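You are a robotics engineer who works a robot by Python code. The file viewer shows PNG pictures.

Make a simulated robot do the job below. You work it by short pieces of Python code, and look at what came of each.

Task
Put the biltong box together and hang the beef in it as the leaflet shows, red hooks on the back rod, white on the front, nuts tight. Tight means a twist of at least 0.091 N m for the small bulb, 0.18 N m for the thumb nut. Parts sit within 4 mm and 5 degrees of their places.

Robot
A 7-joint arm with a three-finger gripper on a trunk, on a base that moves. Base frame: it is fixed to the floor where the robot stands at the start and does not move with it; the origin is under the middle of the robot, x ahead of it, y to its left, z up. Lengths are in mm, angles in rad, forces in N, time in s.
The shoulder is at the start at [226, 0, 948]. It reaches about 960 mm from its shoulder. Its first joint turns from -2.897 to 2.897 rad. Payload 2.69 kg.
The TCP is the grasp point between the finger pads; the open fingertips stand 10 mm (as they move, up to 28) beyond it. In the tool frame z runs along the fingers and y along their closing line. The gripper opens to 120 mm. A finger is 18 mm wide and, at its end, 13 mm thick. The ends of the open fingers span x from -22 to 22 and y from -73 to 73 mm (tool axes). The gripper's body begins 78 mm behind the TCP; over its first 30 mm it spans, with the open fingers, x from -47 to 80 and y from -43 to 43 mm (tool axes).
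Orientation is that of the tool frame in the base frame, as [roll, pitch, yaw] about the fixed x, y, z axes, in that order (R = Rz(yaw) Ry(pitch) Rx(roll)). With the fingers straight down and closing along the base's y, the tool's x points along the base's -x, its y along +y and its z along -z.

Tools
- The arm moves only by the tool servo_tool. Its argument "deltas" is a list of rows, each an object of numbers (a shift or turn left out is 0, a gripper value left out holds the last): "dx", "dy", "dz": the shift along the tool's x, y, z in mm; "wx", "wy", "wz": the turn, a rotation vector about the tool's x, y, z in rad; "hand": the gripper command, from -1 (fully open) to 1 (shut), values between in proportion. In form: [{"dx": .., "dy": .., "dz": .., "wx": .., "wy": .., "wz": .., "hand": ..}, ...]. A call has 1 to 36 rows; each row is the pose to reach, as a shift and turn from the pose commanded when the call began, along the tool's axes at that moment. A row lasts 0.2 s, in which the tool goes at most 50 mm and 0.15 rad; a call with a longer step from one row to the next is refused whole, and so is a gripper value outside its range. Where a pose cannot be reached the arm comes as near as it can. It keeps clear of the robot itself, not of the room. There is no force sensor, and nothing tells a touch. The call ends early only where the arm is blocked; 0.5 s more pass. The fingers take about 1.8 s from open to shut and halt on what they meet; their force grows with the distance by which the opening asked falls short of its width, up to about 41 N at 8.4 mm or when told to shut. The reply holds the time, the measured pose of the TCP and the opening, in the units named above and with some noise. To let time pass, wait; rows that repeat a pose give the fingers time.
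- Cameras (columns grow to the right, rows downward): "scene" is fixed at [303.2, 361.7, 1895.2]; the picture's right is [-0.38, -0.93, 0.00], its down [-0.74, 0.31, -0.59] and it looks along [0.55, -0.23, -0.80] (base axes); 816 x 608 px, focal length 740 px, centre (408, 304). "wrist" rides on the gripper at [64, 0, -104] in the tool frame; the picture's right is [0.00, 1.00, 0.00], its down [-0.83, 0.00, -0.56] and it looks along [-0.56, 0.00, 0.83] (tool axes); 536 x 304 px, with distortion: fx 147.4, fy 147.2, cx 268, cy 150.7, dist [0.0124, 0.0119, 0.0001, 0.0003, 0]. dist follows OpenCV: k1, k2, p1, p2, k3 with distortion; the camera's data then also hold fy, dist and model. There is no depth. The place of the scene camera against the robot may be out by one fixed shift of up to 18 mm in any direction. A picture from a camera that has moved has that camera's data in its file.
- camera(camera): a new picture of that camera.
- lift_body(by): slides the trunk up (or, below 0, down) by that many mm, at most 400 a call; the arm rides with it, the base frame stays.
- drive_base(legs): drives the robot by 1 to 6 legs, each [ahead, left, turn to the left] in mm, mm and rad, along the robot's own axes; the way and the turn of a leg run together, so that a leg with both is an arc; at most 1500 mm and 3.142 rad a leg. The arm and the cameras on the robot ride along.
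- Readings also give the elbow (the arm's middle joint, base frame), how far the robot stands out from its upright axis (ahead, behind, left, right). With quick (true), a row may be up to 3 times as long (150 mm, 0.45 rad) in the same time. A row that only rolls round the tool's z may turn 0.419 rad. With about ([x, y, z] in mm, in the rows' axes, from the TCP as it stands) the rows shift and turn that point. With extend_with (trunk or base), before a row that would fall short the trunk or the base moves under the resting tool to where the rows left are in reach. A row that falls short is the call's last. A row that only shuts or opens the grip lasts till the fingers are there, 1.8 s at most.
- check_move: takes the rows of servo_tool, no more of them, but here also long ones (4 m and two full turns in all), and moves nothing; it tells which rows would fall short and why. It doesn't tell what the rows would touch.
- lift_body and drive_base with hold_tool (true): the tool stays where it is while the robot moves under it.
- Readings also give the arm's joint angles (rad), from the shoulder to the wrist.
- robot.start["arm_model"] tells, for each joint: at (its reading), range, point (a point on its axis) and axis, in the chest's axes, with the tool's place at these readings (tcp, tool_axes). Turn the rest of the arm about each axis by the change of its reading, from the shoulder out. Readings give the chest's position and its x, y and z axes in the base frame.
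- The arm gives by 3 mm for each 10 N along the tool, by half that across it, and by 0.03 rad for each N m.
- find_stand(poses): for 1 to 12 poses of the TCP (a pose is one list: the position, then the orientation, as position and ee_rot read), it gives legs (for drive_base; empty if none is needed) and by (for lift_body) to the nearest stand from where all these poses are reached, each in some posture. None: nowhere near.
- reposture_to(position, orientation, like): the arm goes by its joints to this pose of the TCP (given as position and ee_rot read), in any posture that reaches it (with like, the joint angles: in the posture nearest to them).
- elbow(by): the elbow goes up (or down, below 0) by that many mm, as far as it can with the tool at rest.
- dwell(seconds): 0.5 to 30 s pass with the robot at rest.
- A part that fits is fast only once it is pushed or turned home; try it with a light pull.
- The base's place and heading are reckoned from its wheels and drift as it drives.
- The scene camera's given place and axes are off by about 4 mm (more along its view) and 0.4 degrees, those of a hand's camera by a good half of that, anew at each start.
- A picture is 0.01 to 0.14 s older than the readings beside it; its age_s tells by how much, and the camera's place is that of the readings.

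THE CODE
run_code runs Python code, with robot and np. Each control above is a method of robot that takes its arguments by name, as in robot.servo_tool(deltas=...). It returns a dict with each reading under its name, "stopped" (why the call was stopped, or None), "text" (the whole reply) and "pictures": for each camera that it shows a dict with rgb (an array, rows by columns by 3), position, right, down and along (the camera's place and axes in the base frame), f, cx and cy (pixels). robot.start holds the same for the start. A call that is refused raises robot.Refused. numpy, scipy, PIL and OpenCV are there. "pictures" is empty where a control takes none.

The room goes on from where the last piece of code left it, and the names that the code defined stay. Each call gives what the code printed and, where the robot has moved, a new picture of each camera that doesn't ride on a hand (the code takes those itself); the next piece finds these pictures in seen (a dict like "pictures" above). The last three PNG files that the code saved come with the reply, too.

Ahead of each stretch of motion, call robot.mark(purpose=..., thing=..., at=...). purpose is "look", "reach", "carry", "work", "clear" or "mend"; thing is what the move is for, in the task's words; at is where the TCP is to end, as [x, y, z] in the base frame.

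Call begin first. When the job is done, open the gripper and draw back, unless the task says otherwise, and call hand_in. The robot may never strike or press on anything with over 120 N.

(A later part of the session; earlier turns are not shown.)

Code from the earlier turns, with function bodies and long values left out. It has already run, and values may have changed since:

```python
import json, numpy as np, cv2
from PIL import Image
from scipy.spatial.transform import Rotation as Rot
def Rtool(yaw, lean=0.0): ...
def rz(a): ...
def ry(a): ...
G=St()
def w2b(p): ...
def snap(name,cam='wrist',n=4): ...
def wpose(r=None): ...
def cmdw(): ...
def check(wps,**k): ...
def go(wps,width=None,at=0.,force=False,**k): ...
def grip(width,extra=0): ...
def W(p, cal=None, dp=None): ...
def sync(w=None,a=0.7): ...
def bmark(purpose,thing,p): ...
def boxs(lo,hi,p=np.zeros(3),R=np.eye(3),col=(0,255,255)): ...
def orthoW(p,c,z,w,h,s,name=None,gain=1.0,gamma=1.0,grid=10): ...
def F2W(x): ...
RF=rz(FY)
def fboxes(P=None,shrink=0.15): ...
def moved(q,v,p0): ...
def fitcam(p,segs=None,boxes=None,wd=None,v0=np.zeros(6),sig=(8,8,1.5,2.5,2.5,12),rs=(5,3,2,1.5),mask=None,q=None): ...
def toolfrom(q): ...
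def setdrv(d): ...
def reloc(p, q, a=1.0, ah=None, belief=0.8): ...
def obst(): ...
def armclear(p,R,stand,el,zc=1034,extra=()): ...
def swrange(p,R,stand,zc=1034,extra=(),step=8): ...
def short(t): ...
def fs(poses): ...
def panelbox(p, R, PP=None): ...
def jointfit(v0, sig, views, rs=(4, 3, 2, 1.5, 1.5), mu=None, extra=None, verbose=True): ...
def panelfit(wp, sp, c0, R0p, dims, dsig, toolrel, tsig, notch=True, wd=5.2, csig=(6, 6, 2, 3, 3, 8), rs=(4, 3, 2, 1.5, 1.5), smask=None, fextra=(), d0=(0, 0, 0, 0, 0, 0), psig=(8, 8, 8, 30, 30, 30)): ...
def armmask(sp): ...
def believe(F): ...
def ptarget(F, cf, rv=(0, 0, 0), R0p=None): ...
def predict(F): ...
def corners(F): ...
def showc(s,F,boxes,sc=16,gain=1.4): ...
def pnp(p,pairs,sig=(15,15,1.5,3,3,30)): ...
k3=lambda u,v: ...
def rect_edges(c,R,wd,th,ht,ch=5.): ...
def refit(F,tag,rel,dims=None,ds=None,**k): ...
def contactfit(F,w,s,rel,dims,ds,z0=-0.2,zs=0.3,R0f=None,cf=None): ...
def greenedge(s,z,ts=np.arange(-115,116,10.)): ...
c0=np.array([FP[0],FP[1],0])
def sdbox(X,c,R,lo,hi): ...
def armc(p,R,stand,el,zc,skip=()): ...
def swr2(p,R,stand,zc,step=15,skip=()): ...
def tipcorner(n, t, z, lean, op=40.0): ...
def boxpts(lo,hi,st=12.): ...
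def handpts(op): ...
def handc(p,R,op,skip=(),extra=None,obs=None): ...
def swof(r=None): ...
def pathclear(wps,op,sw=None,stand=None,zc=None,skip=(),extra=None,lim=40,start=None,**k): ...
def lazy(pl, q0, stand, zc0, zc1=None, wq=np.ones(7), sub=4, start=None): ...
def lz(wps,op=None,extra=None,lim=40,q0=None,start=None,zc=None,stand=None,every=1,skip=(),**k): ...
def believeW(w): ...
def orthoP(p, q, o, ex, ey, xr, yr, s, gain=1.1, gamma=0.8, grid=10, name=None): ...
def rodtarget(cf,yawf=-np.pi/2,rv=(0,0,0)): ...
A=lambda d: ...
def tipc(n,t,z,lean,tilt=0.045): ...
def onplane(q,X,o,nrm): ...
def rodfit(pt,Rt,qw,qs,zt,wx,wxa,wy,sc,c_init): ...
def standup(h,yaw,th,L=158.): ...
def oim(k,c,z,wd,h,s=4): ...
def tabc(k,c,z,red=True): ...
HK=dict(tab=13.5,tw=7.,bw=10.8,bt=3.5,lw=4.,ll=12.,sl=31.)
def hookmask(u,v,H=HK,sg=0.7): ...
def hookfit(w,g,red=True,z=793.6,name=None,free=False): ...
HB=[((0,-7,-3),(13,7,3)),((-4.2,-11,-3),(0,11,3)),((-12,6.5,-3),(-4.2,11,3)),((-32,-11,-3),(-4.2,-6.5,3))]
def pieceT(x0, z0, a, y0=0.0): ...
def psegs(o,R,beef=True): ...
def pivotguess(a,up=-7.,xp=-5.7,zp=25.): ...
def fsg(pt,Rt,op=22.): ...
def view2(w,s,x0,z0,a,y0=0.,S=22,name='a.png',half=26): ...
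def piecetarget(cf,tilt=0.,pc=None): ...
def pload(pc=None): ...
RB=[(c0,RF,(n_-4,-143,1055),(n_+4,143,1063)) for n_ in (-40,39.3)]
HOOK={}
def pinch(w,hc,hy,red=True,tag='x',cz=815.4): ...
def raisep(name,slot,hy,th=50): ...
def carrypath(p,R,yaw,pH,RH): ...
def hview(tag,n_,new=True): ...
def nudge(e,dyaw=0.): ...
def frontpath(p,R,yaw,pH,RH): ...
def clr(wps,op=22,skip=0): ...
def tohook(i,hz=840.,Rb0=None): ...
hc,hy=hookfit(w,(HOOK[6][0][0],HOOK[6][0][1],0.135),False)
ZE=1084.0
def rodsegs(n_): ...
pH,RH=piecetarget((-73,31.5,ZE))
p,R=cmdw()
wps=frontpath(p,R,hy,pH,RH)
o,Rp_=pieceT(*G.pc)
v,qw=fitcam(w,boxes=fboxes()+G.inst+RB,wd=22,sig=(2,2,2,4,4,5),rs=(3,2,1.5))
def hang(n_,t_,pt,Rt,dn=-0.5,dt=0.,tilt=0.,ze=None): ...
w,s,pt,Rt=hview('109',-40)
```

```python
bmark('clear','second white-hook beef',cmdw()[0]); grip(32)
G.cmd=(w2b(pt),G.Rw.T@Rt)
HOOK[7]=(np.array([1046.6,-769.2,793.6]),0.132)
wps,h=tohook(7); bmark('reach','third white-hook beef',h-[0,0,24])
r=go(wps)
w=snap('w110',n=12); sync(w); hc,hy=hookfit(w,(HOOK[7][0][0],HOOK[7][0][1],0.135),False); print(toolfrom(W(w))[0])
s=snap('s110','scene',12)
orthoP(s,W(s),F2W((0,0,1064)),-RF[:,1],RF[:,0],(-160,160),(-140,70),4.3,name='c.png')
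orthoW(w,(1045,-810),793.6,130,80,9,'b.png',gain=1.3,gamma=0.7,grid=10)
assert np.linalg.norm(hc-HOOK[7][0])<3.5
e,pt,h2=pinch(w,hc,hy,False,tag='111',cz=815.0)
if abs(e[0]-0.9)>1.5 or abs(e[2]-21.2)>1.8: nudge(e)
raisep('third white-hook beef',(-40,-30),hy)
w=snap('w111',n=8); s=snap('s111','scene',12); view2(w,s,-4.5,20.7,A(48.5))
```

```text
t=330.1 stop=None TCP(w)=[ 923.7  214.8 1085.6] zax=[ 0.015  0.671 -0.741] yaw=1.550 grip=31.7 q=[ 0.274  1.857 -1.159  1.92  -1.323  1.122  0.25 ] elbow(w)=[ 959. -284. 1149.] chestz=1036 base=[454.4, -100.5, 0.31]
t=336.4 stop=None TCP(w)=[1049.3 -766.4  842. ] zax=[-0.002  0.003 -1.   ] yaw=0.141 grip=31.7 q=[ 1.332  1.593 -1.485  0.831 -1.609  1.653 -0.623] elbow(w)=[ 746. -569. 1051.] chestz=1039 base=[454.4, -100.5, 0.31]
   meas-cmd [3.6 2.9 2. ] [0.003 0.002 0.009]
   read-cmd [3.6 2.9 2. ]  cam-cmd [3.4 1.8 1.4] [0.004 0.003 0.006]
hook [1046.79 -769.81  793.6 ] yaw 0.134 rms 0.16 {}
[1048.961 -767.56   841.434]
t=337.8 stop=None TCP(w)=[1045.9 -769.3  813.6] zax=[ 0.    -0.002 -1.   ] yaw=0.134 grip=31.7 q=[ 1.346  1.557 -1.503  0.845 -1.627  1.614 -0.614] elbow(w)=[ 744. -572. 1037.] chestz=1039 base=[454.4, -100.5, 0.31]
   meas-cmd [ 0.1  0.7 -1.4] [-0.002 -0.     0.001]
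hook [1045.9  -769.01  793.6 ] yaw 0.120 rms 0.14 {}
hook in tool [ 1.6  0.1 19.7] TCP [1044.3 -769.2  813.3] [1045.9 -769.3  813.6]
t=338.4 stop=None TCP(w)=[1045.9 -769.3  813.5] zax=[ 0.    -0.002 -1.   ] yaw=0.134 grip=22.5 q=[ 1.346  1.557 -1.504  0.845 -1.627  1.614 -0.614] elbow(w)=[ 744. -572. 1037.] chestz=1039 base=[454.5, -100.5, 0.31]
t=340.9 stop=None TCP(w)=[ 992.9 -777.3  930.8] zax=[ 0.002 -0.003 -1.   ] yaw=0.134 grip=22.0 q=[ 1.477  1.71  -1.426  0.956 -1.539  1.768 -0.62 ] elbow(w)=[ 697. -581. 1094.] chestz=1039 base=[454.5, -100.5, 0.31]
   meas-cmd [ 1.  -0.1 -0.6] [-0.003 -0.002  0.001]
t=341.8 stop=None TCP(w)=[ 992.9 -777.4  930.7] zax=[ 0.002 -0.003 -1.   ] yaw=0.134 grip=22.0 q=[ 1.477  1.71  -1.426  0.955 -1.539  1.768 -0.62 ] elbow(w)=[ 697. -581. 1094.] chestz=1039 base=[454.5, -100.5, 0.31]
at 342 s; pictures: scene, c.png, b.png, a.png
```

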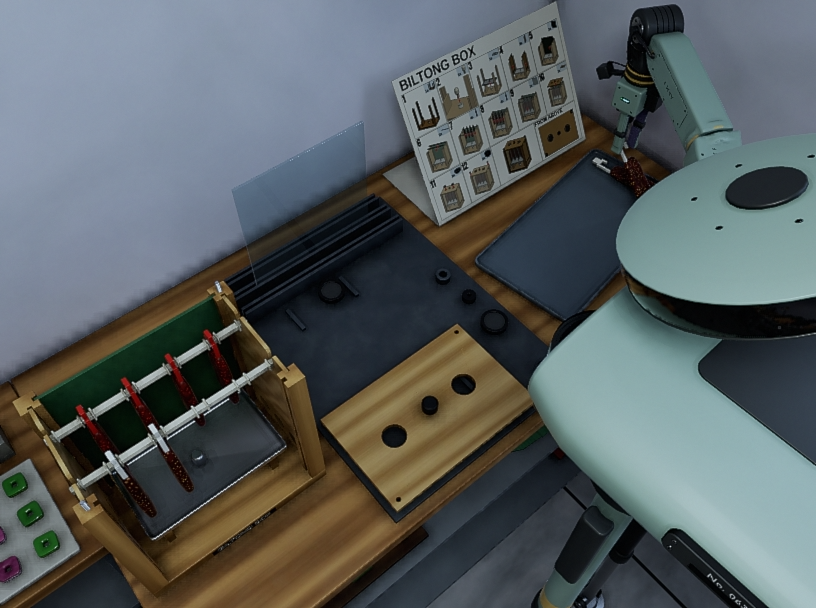

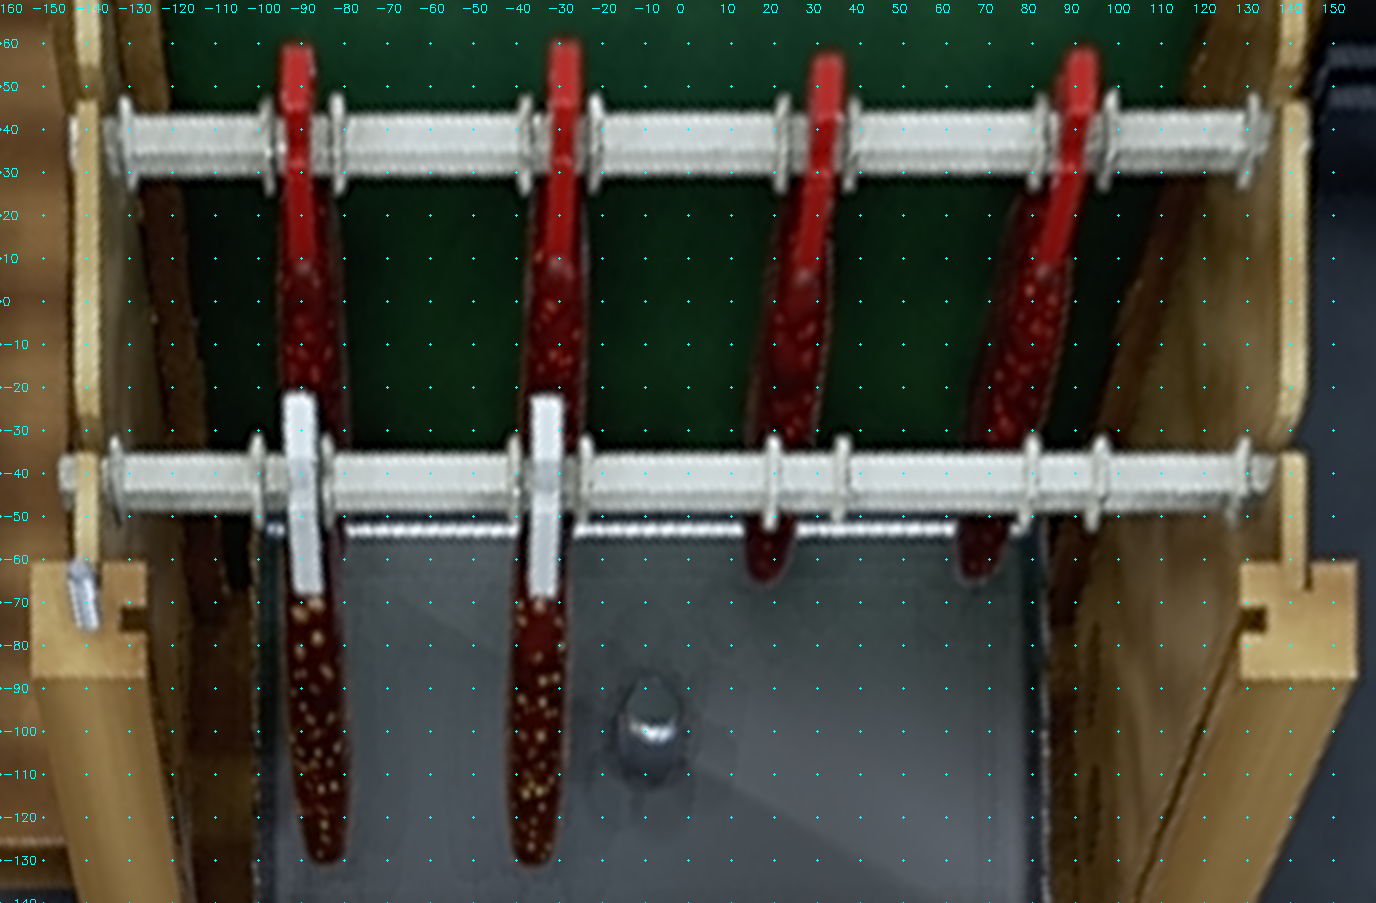

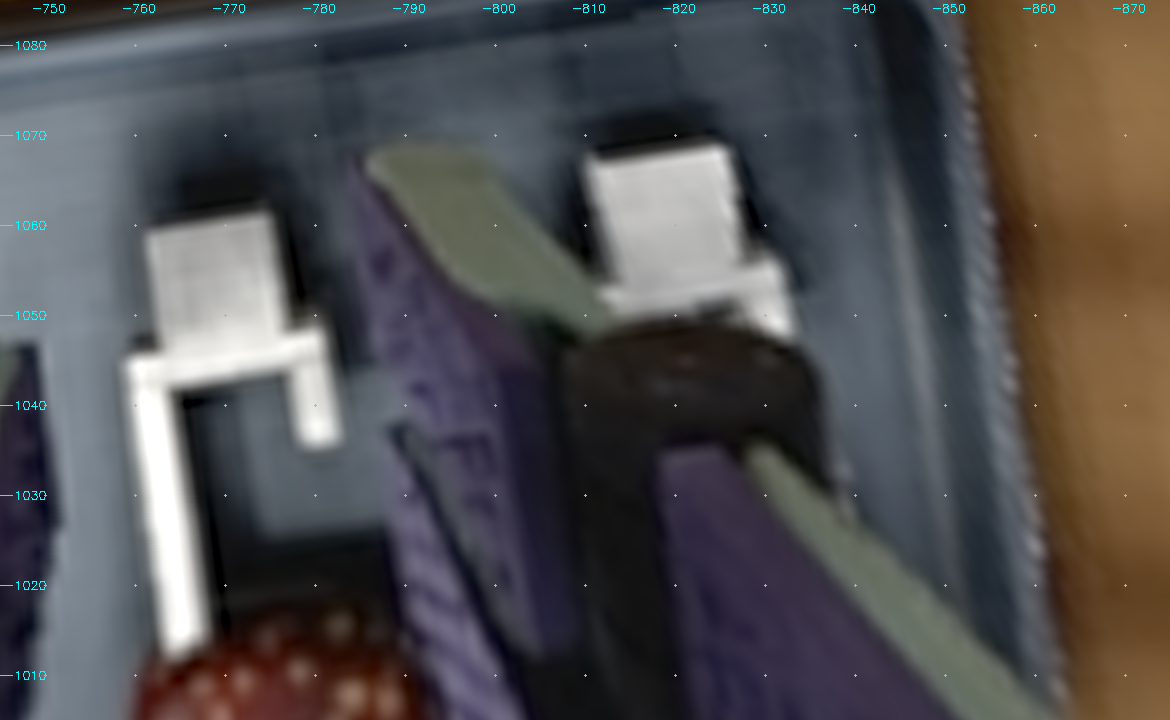

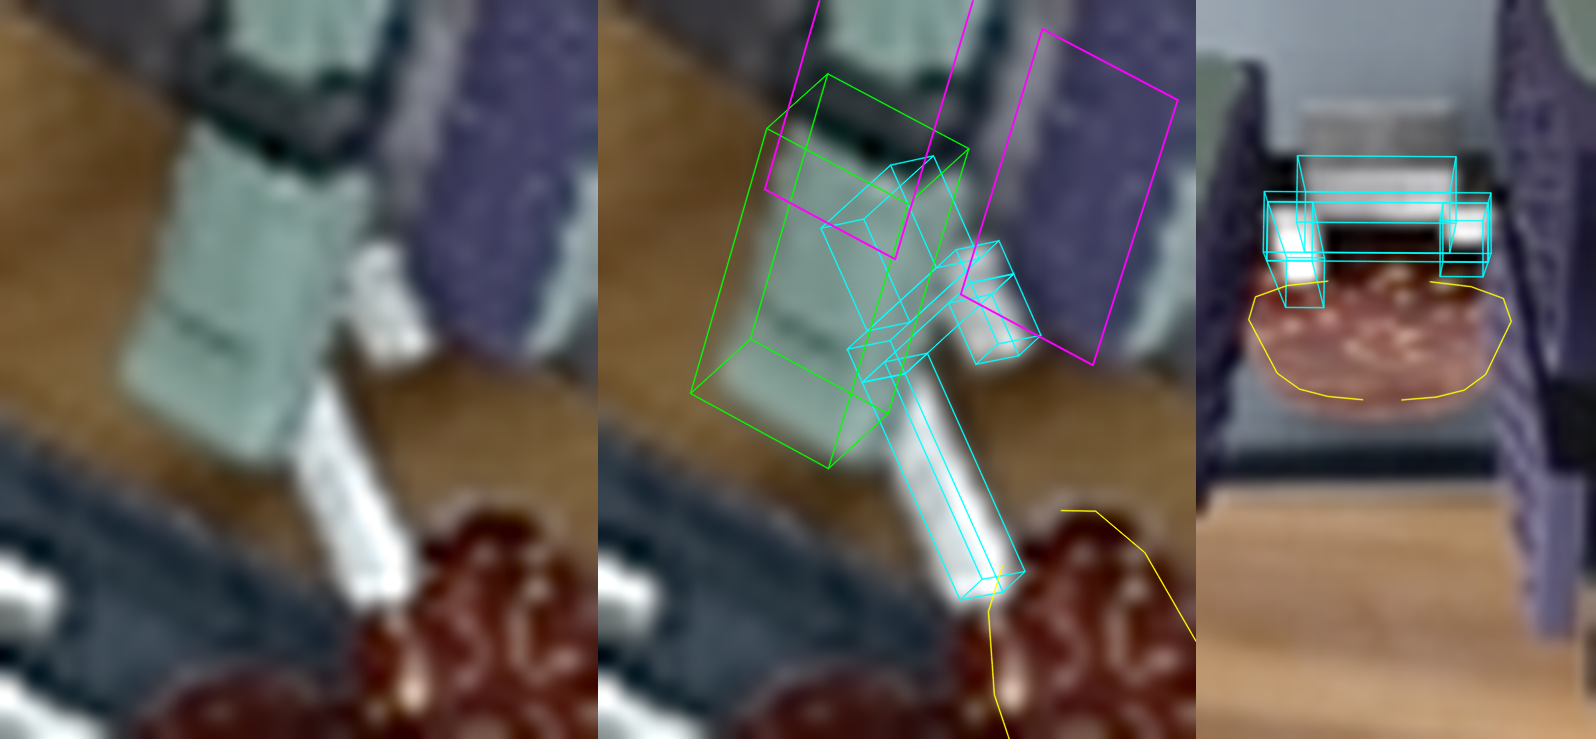

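```python
G.pc=(-1.0,22.4,A(47.7),0.); sync(w)
pH,RH=piecetarget((-73,-28.7,ZE+1)); p,R=cmdw(); wps=frontpath(p,R,hy,pH,RH)
clr(wps,skip=40)
r=go(wps)
w,s,pt,Rt=hview('112',-40)
v,qw=fitcam(w,boxes=fboxes()+G.inst+RB,wd=22,sig=(1.2,1.2,1.2,3,3,4),rs=(3,2,1.5)); pt2,Rt2=toolfrom(qw); o,_=pieceT(*G.pc); print((RF.T@(pt2+Rt2@o-c0)).round(1))
```

```text
read-cmd [ 0.9 -0.2 -0.7]  cam-cmd [ 0.9  0.3 -0. ] [-0.001 -0.001 -0.003]
postFR 15 fing | postFL 134 fing | stud2 144 fing | rodF 5 fing
t=348.3 stop=None TCP(w)=[ 888.8  154.  1098.7] zax=[ 0.008  0.671 -0.742] yaw=1.555 grip=22.0 q=[ 0.447  1.873 -1.049  2.091 -1.223  1.127  0.279] elbow(w)=[ 944. -344. 1159.] chestz=1036 base=[454.4, -100.5, 0.31]
   meas-cmd [-0.7  1.5 -3.5] [-0.003  0.002 -0.001]
origin [ -74.1  -28.7 1080.5] tool-cmd [-1.1  0.  -4.5] read-cmd [-0.7  1.5 -3.5]
fit [ 0.55  0.32 -0.   -0.14  0.26  1.07] n 42 med 0.15 sd [0.54 0.69 1.2  2.64 1.83 1.33]
[ -73.6  -28.4 1080.5]
at 348 s; pictures: scene, a.png, b.png
```

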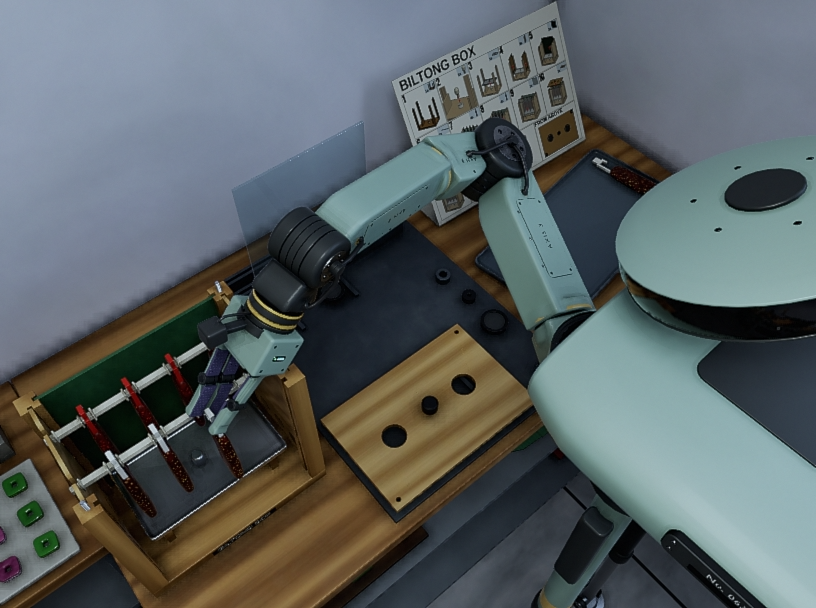

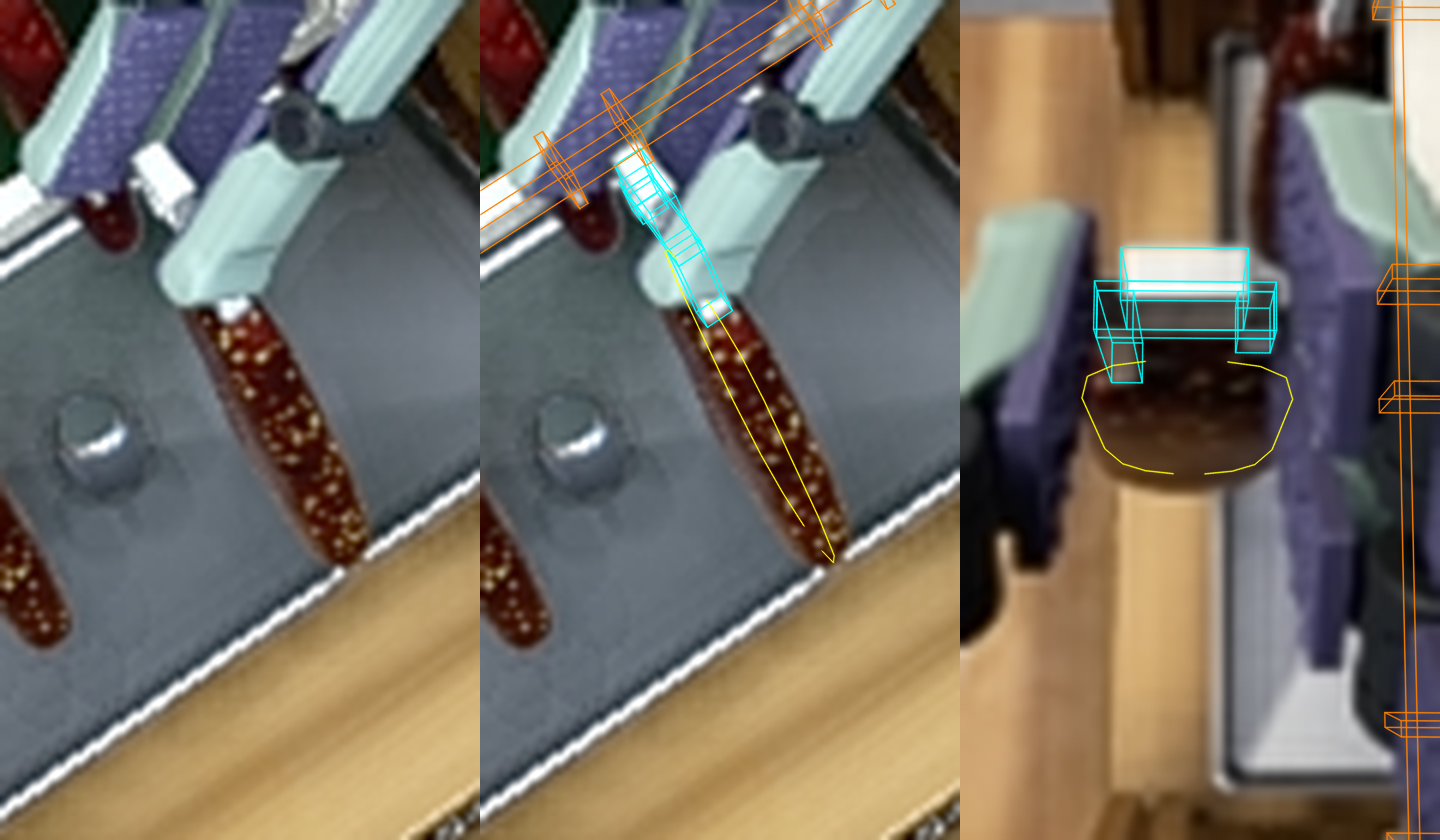

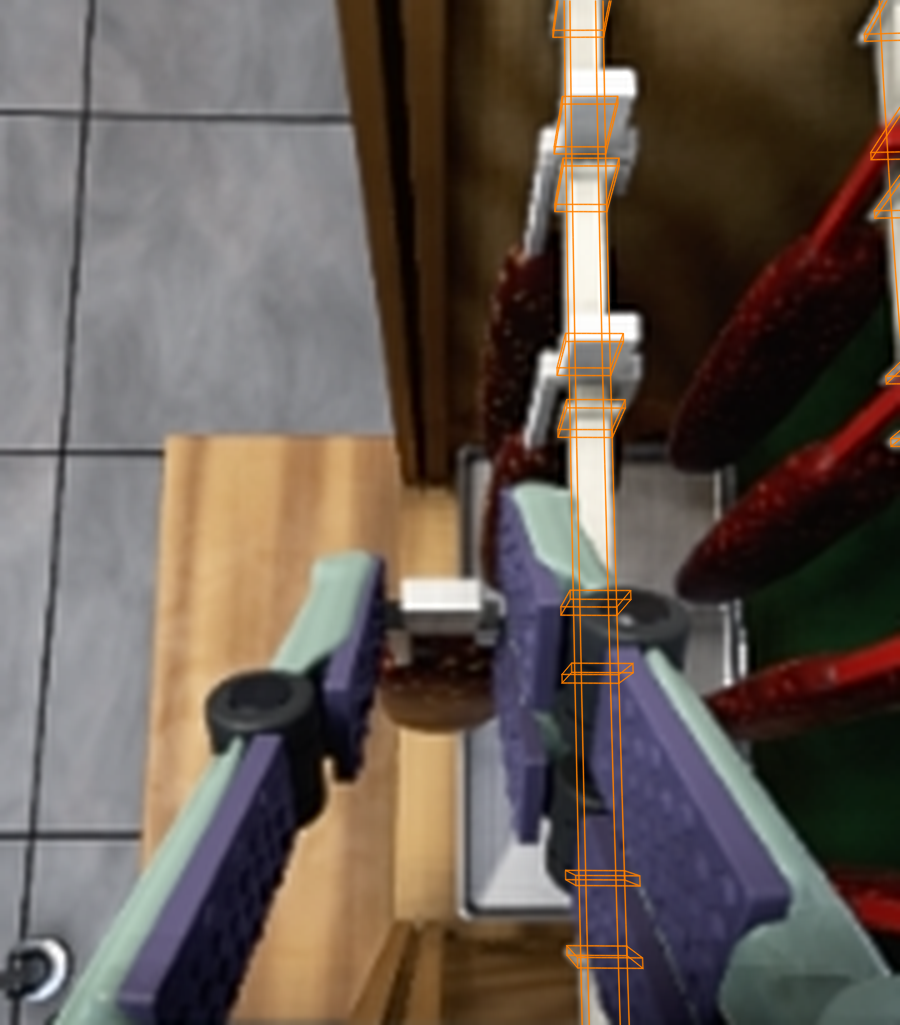

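```python
hang(-39.7,-28.7,pt2+[0,0,0.7],Rt2,dn=-0.3,ze=1084.0)
w,s,pt,Rt=hview('113',-40)
```

```text
t=350.1 stop=None TCP(w)=[ 923.7  154.5 1085.5] zax=[ 0.012  0.675 -0.738] yaw=1.560 grip=22.0 q=[ 0.456  1.829 -1.093  2.044 -1.244  1.124  0.194] elbow(w)=[ 947. -348. 1144.] chestz=1036 base=[454.5, -100.5, 0.31]
   meas-cmd [1.2 2.4 1. ] [ 0.003 -0.003 -0.001]
origin [ -40.9  -27.3 1068.4] tool-cmd [-0.9  1.4  1.1] read-cmd [1.2 2.4 1. ]
at 350 s; pictures: scene, a.png, b.png
```

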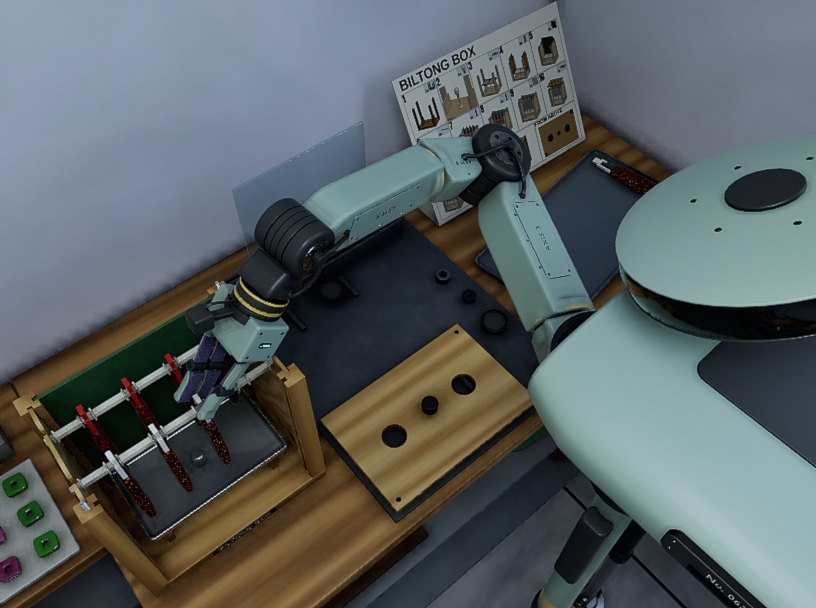

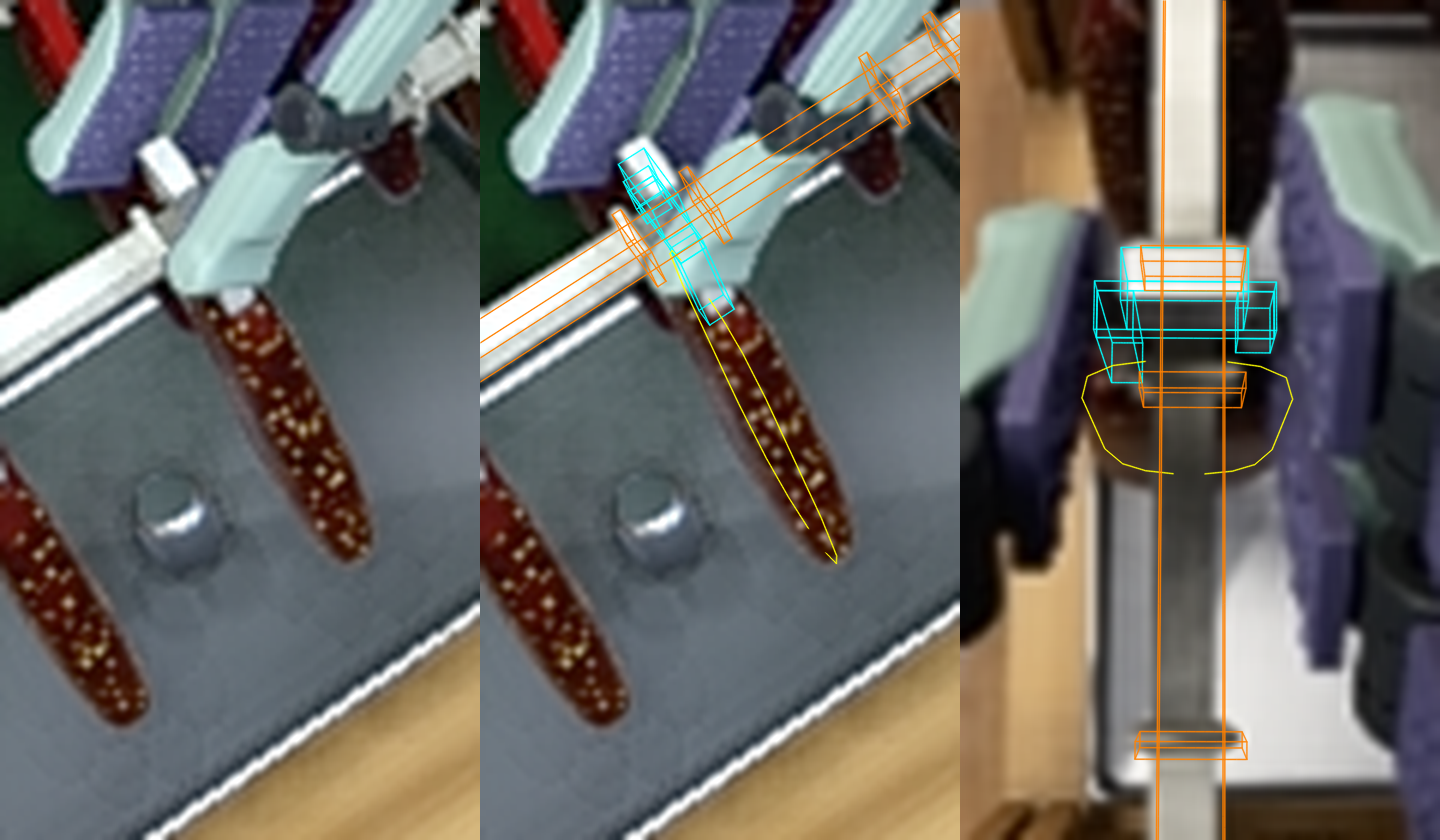

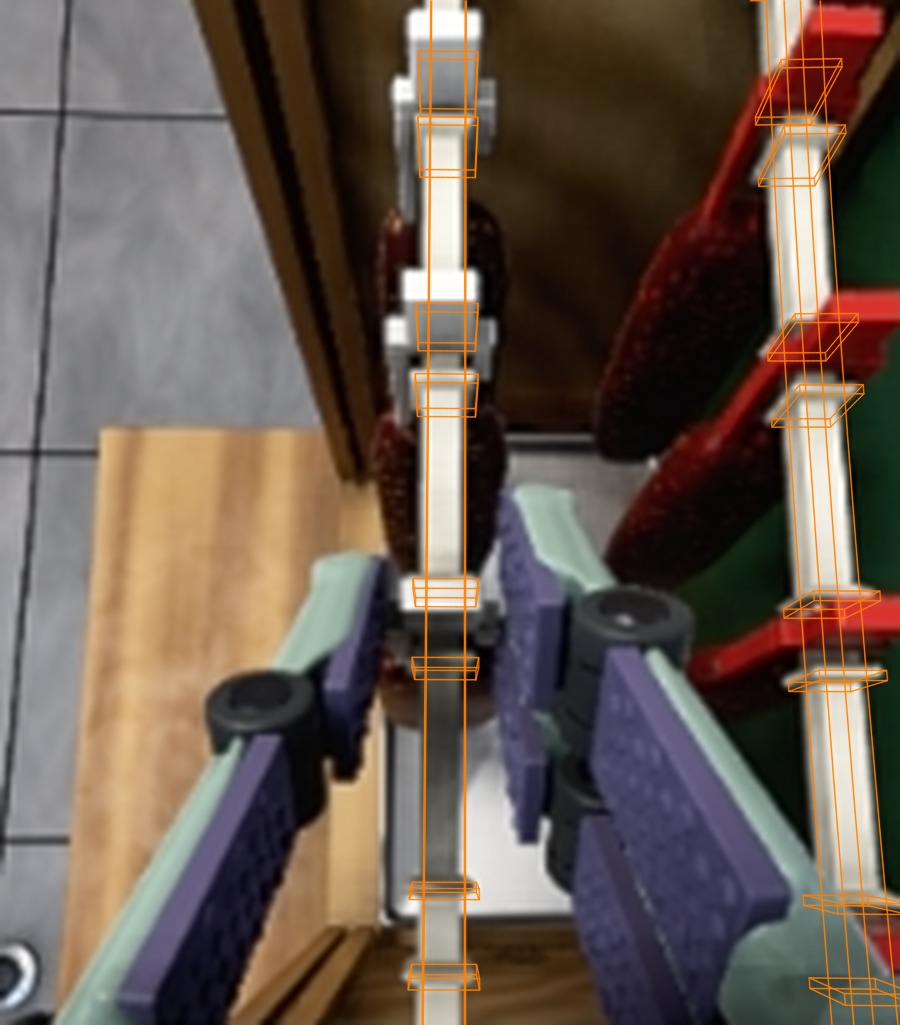

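```python
bmark('clear','third white-hook beef',cmdw()[0]); grip(30)
G.cmd=(w2b(pt),G.Rw.T@Rt)
HOOK[8]=(np.array([1054.3,-820.0,793.6]),0.132)
def Rtilt(hy): 
    R=Rtool(hy,0)@Rot.from_rotvec((-A(5),0,0)).as_matrix(); return R
R8=Rtilt(0.132); print(R8[:,2])
wps,h=tohook(8,840.,R8); h=h+[0,4,0]; wps[-1]=(h,R8); wps[-2]=((h[0]-12,h[1]+60,905),rz(0.05)@R8@ry(0.05))
O=lz(wps,30,every=3,lim=30); print(O[-1][4]); print(check(wps+[(h+[0,-2,-25],R8)]))
```

```text
t=350.6 stop=None TCP(w)=[ 923.8  154.4 1085.4] zax=[ 0.012  0.675 -0.738] yaw=1.560 grip=29.5 q=[ 0.456  1.829 -1.093  2.044 -1.244  1.126  0.192] elbow(w)=[ 946. -348. 1144.] chestz=1036 base=[454.4, -100.5, 0.31]
[ 0.011 -0.086 -0.996]
u0.98 [ 923.  136. 1121.] sw92 el[ 942. -355. 1156.] m0.31 q7=0.2  || frame:0fing
u2.17 [ 943.   27. 1137.] sw94 el[ 897. -428. 1167.] m0.28 q7=0.3  || frame:24thumb
u2.46 [ 958.  -89. 1115.] sw100 el[ 837. -503. 1138.] m0.37 q7=0.3  || 
u2.76 [ 973. -205. 1093.] sw106 el[ 768. -553. 1107.] m0.35 q7=0.2  || 
u3.05 [ 988. -321. 1067.] sw110 el[ 708. -578. 1079.] m0.23 q7=0.1  || 
u3.29 [1001. -432. 1026.] sw111 el[ 669. -587. 1053.] m0.16 q7=-0.1  || 
u3.53 [1015. -543.  985.] sw110 el[ 654. -589. 1043.] m0.14 q7=-0.2  || 
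u3.78 [1029. -654.  943.] sw107 el[ 668. -588. 1044.] m0.18 q7=-0.4  || 
u4.11 [1043. -762.  897.] sw103 el[ 718. -578. 1050.] m0.28 q7=-0.6  || leaf:6cam
u5.00 [1053. -816.  840.] sw101 el[ 784. -553. 1041.] m0.39 q7=-0.8  || leaf:-9cam
[ 1.229  1.566 -1.361  0.579 -1.812  1.619 -0.779]
(30, 'every row is in reach')
at 351 s; pictures: scene
```

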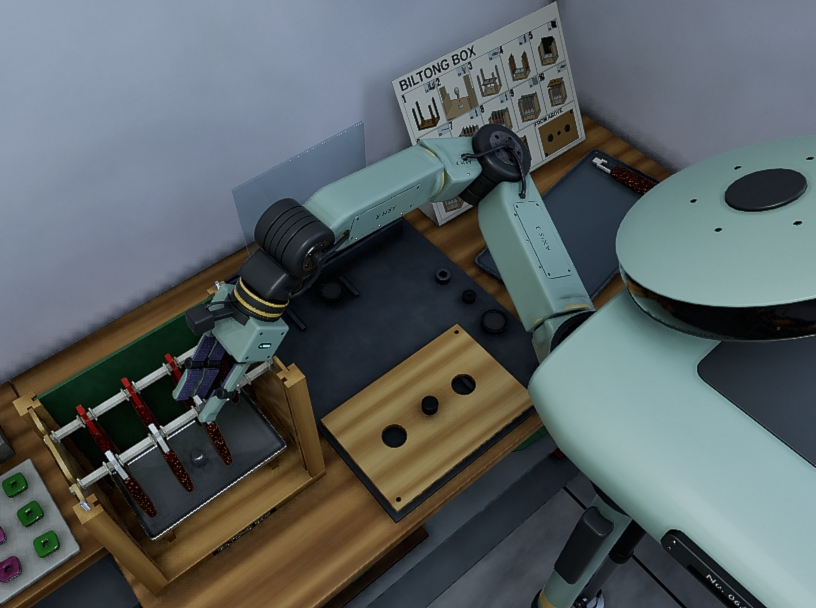

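```python
bmark('reach','fourth white-hook beef',h-[0,2,24])
r=go(wps)
w=snap('w114',n=12); sync(w); hc,hy=hookfit(w,(HOOK[8][0][0],HOOK[8][0][1],0.135),False); print(toolfrom(W(w))[0])
s=snap('s114','scene',12)
orthoP(s,W(s),F2W((0,0,1064)),-RF[:,1],RF[:,0],(-160,160),(-140,70),4.3,name='c.png')
orthoW(w,(1050,-825),793.6,100,80,10,'b.png',gain=1.3,gamma=0.7,grid=10)
```

```text
t=357.1 stop=None TCP(w)=[1055.2 -814.4  844. ] zax=[ 0.014 -0.084 -0.996] yaw=0.131 grip=29.5 q=[ 1.22   1.62  -1.539  0.562 -1.632  1.567 -0.768] elbow(w)=[ 785. -551. 1059.] chestz=1038 base=[454.5, -100.5, 0.31]
   meas-cmd [1.9 1.7 4. ] [ 0.002 -0.003 -0.001]
   read-cmd [1.9 1.7 4. ]  cam-cmd [2.9 0.7 3.1] [ 0.001 -0.003 -0.004]
hook [1055.22 -819.59  793.6 ] yaw 0.138 rms 0.13 {}
[1056.192 -815.409  843.057]
at 357 s; pictures: scene, c.png, b.png
```

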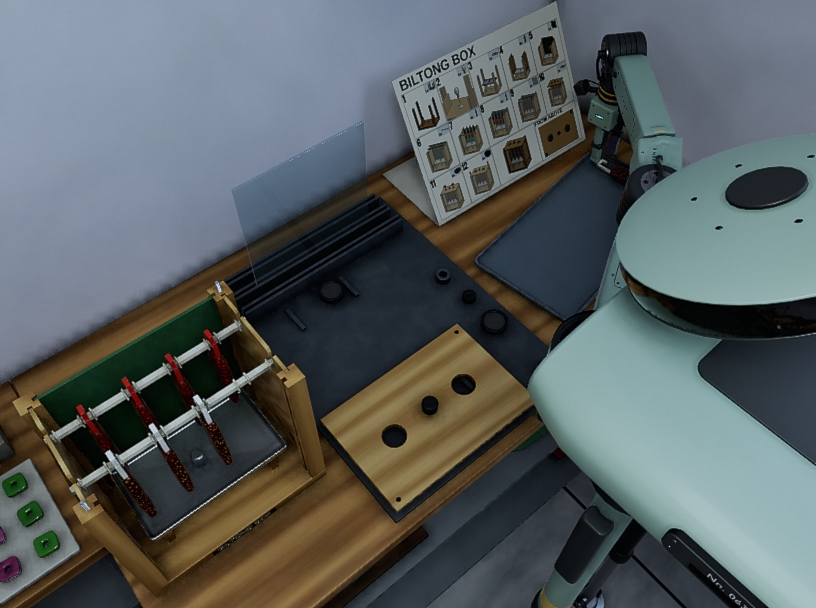

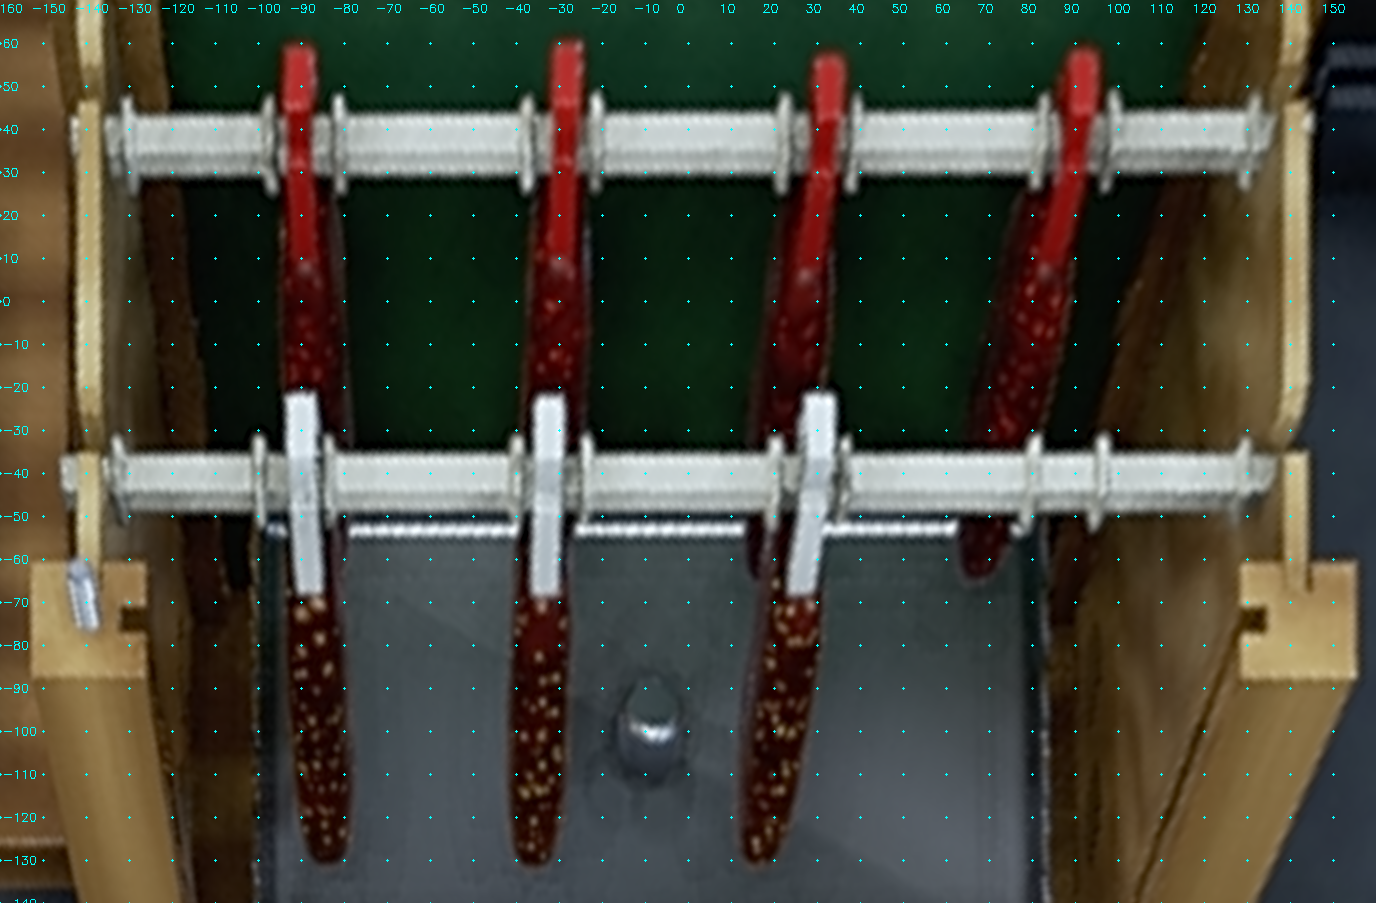

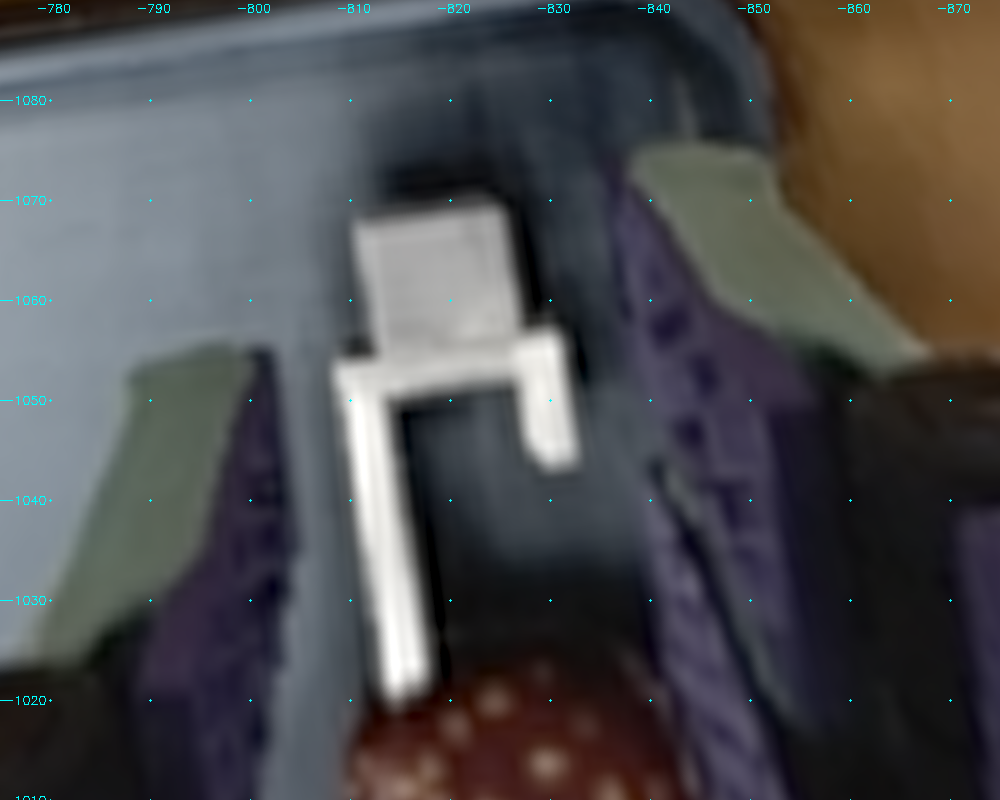

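```python
print(HK, hc, hy, cmdw()[0], R8.round(3))
w=snap('w115',n=12); pt,Rt=toolfrom(W(w)); print(pt.round(1),Rt.round(3)); hc,hy=hookfit(w,(hc[0],hc[1],hy),False)
orthoW(w,(1050,-825),793.6,100,80,10,'b.png',gain=1.3,gamma=0.7,grid=10)
Image.fromarray(np.clip(w['rgb'],0,255).astype(np.uint8)).resize((1608,912),Image.BICUBIC).save('a.png')
```

```text
{'tab': 13.0, 'tw': 7.0, 'bw': 11.0, 'bt': 4.2, 'lw': 4.5, 'll': 12.0, 'sl': 31.0} [1055.223 -819.595  793.6  ] 0.13761256092868535 [1054.977 -815.287  842.47 ] [[ 0.991  0.131  0.011]
 [ 0.132 -0.988 -0.086]
 [ 0.     0.087 -0.996]]
[1056.2 -815.4  843.1] [[ 0.992  0.127  0.014]
 [ 0.128 -0.988 -0.085]
 [ 0.003  0.087 -0.996]]
hook [1055.22 -819.6   793.6 ] yaw 0.136 rms 0.14 {}
at 357 s; pictures: b.png, a.png
```

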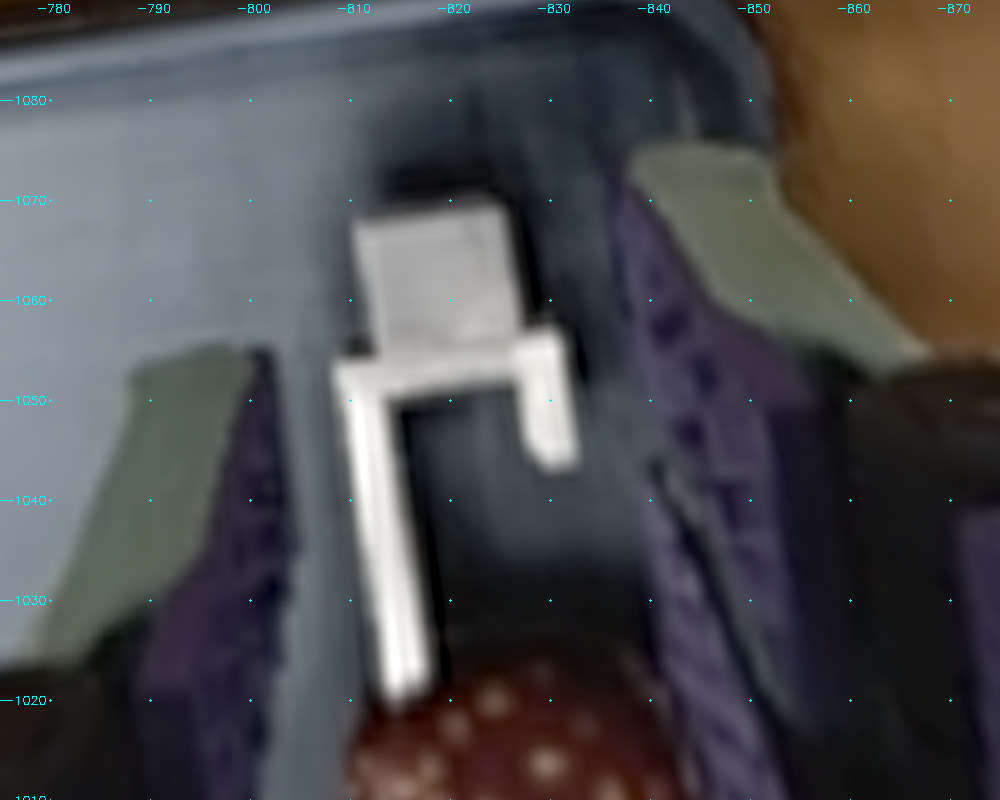

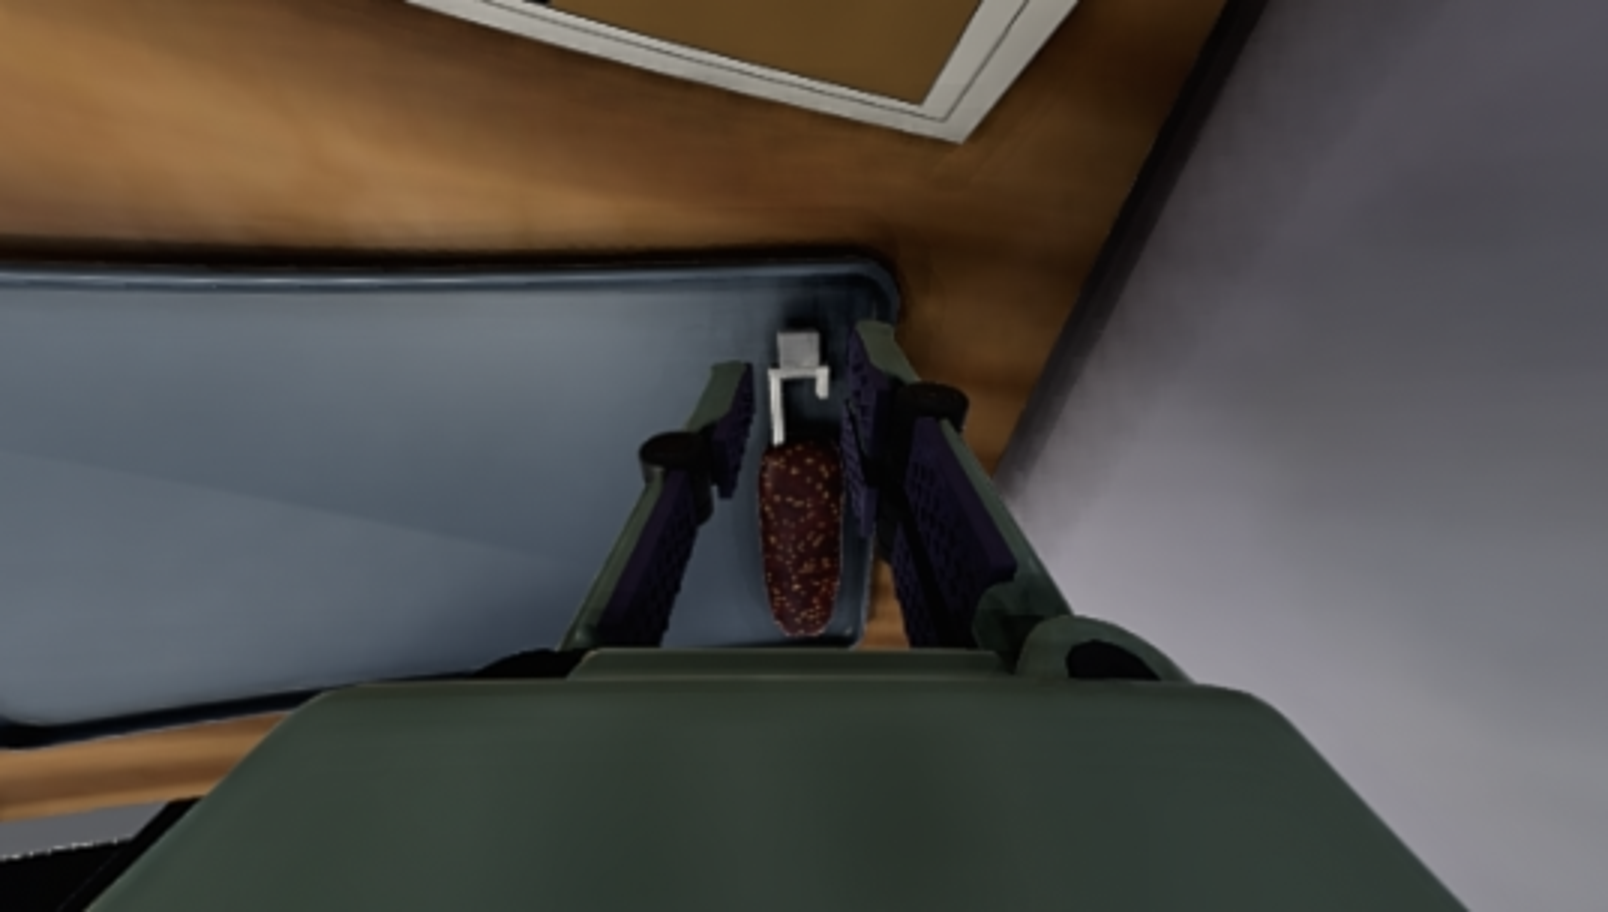

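```python
print(HB)
believeW(w); R8=Rtilt(hy); pg=hc-R8@np.array([1.0,0.4,23.0]); print(pg.round(1))
wps=[(pg-R8[:,2]*8,R8),(pg,R8,0.45)]; print(check(wps,v=12.,blend=3))
r=go(wps,v=12.,blend=3)
w=snap('w115p',n=10); pt,Rt=toolfrom(W(w)); h2,y2=hookfit(w,(hc[0],hc[1],hy),False); e=Rt.T@(h2-pt); print('hook in tool',e.round(1),'TCP',pt.round(1),wpose()[0].round(1))
orthoW(w,(1050,-825),793.6,100,80,10,'b.png',gain=1.3,gamma=0.7,grid=10)
```

```text
[((0, -7, -3), (13, 7, 3)), ((-4.2, -11, -3), (0, 11, 3)), ((-12, 6.5, -3), (-4.2, 11, 3)), ((-32, -11, -3), (-4.2, -6.5, 3))]
[1053.9 -817.4  816.5]
(6, 'every row is in reach')
t=358.6 stop=None TCP(w)=[1054.9 -818.2  815.7] zax=[ 0.014 -0.086 -0.996] yaw=0.137 grip=29.5 q=[ 1.225  1.583 -1.552  0.562 -1.641  1.529 -0.78 ] elbow(w)=[ 784. -553. 1045.] chestz=1038 base=[454.5, -100.5, 0.31]
   meas-cmd [ 1.  -0.9 -0.8] [-0.    -0.002  0.001]
hook [1054.66 -820.48  793.6 ] yaw 0.125 rms 0.13 {}
hook in tool [ 1.  -0.6 22.4] TCP [1053.5 -819.3  816. ] [1054.9 -818.2  815.7]
at 359 s; pictures: scene, b.png
```

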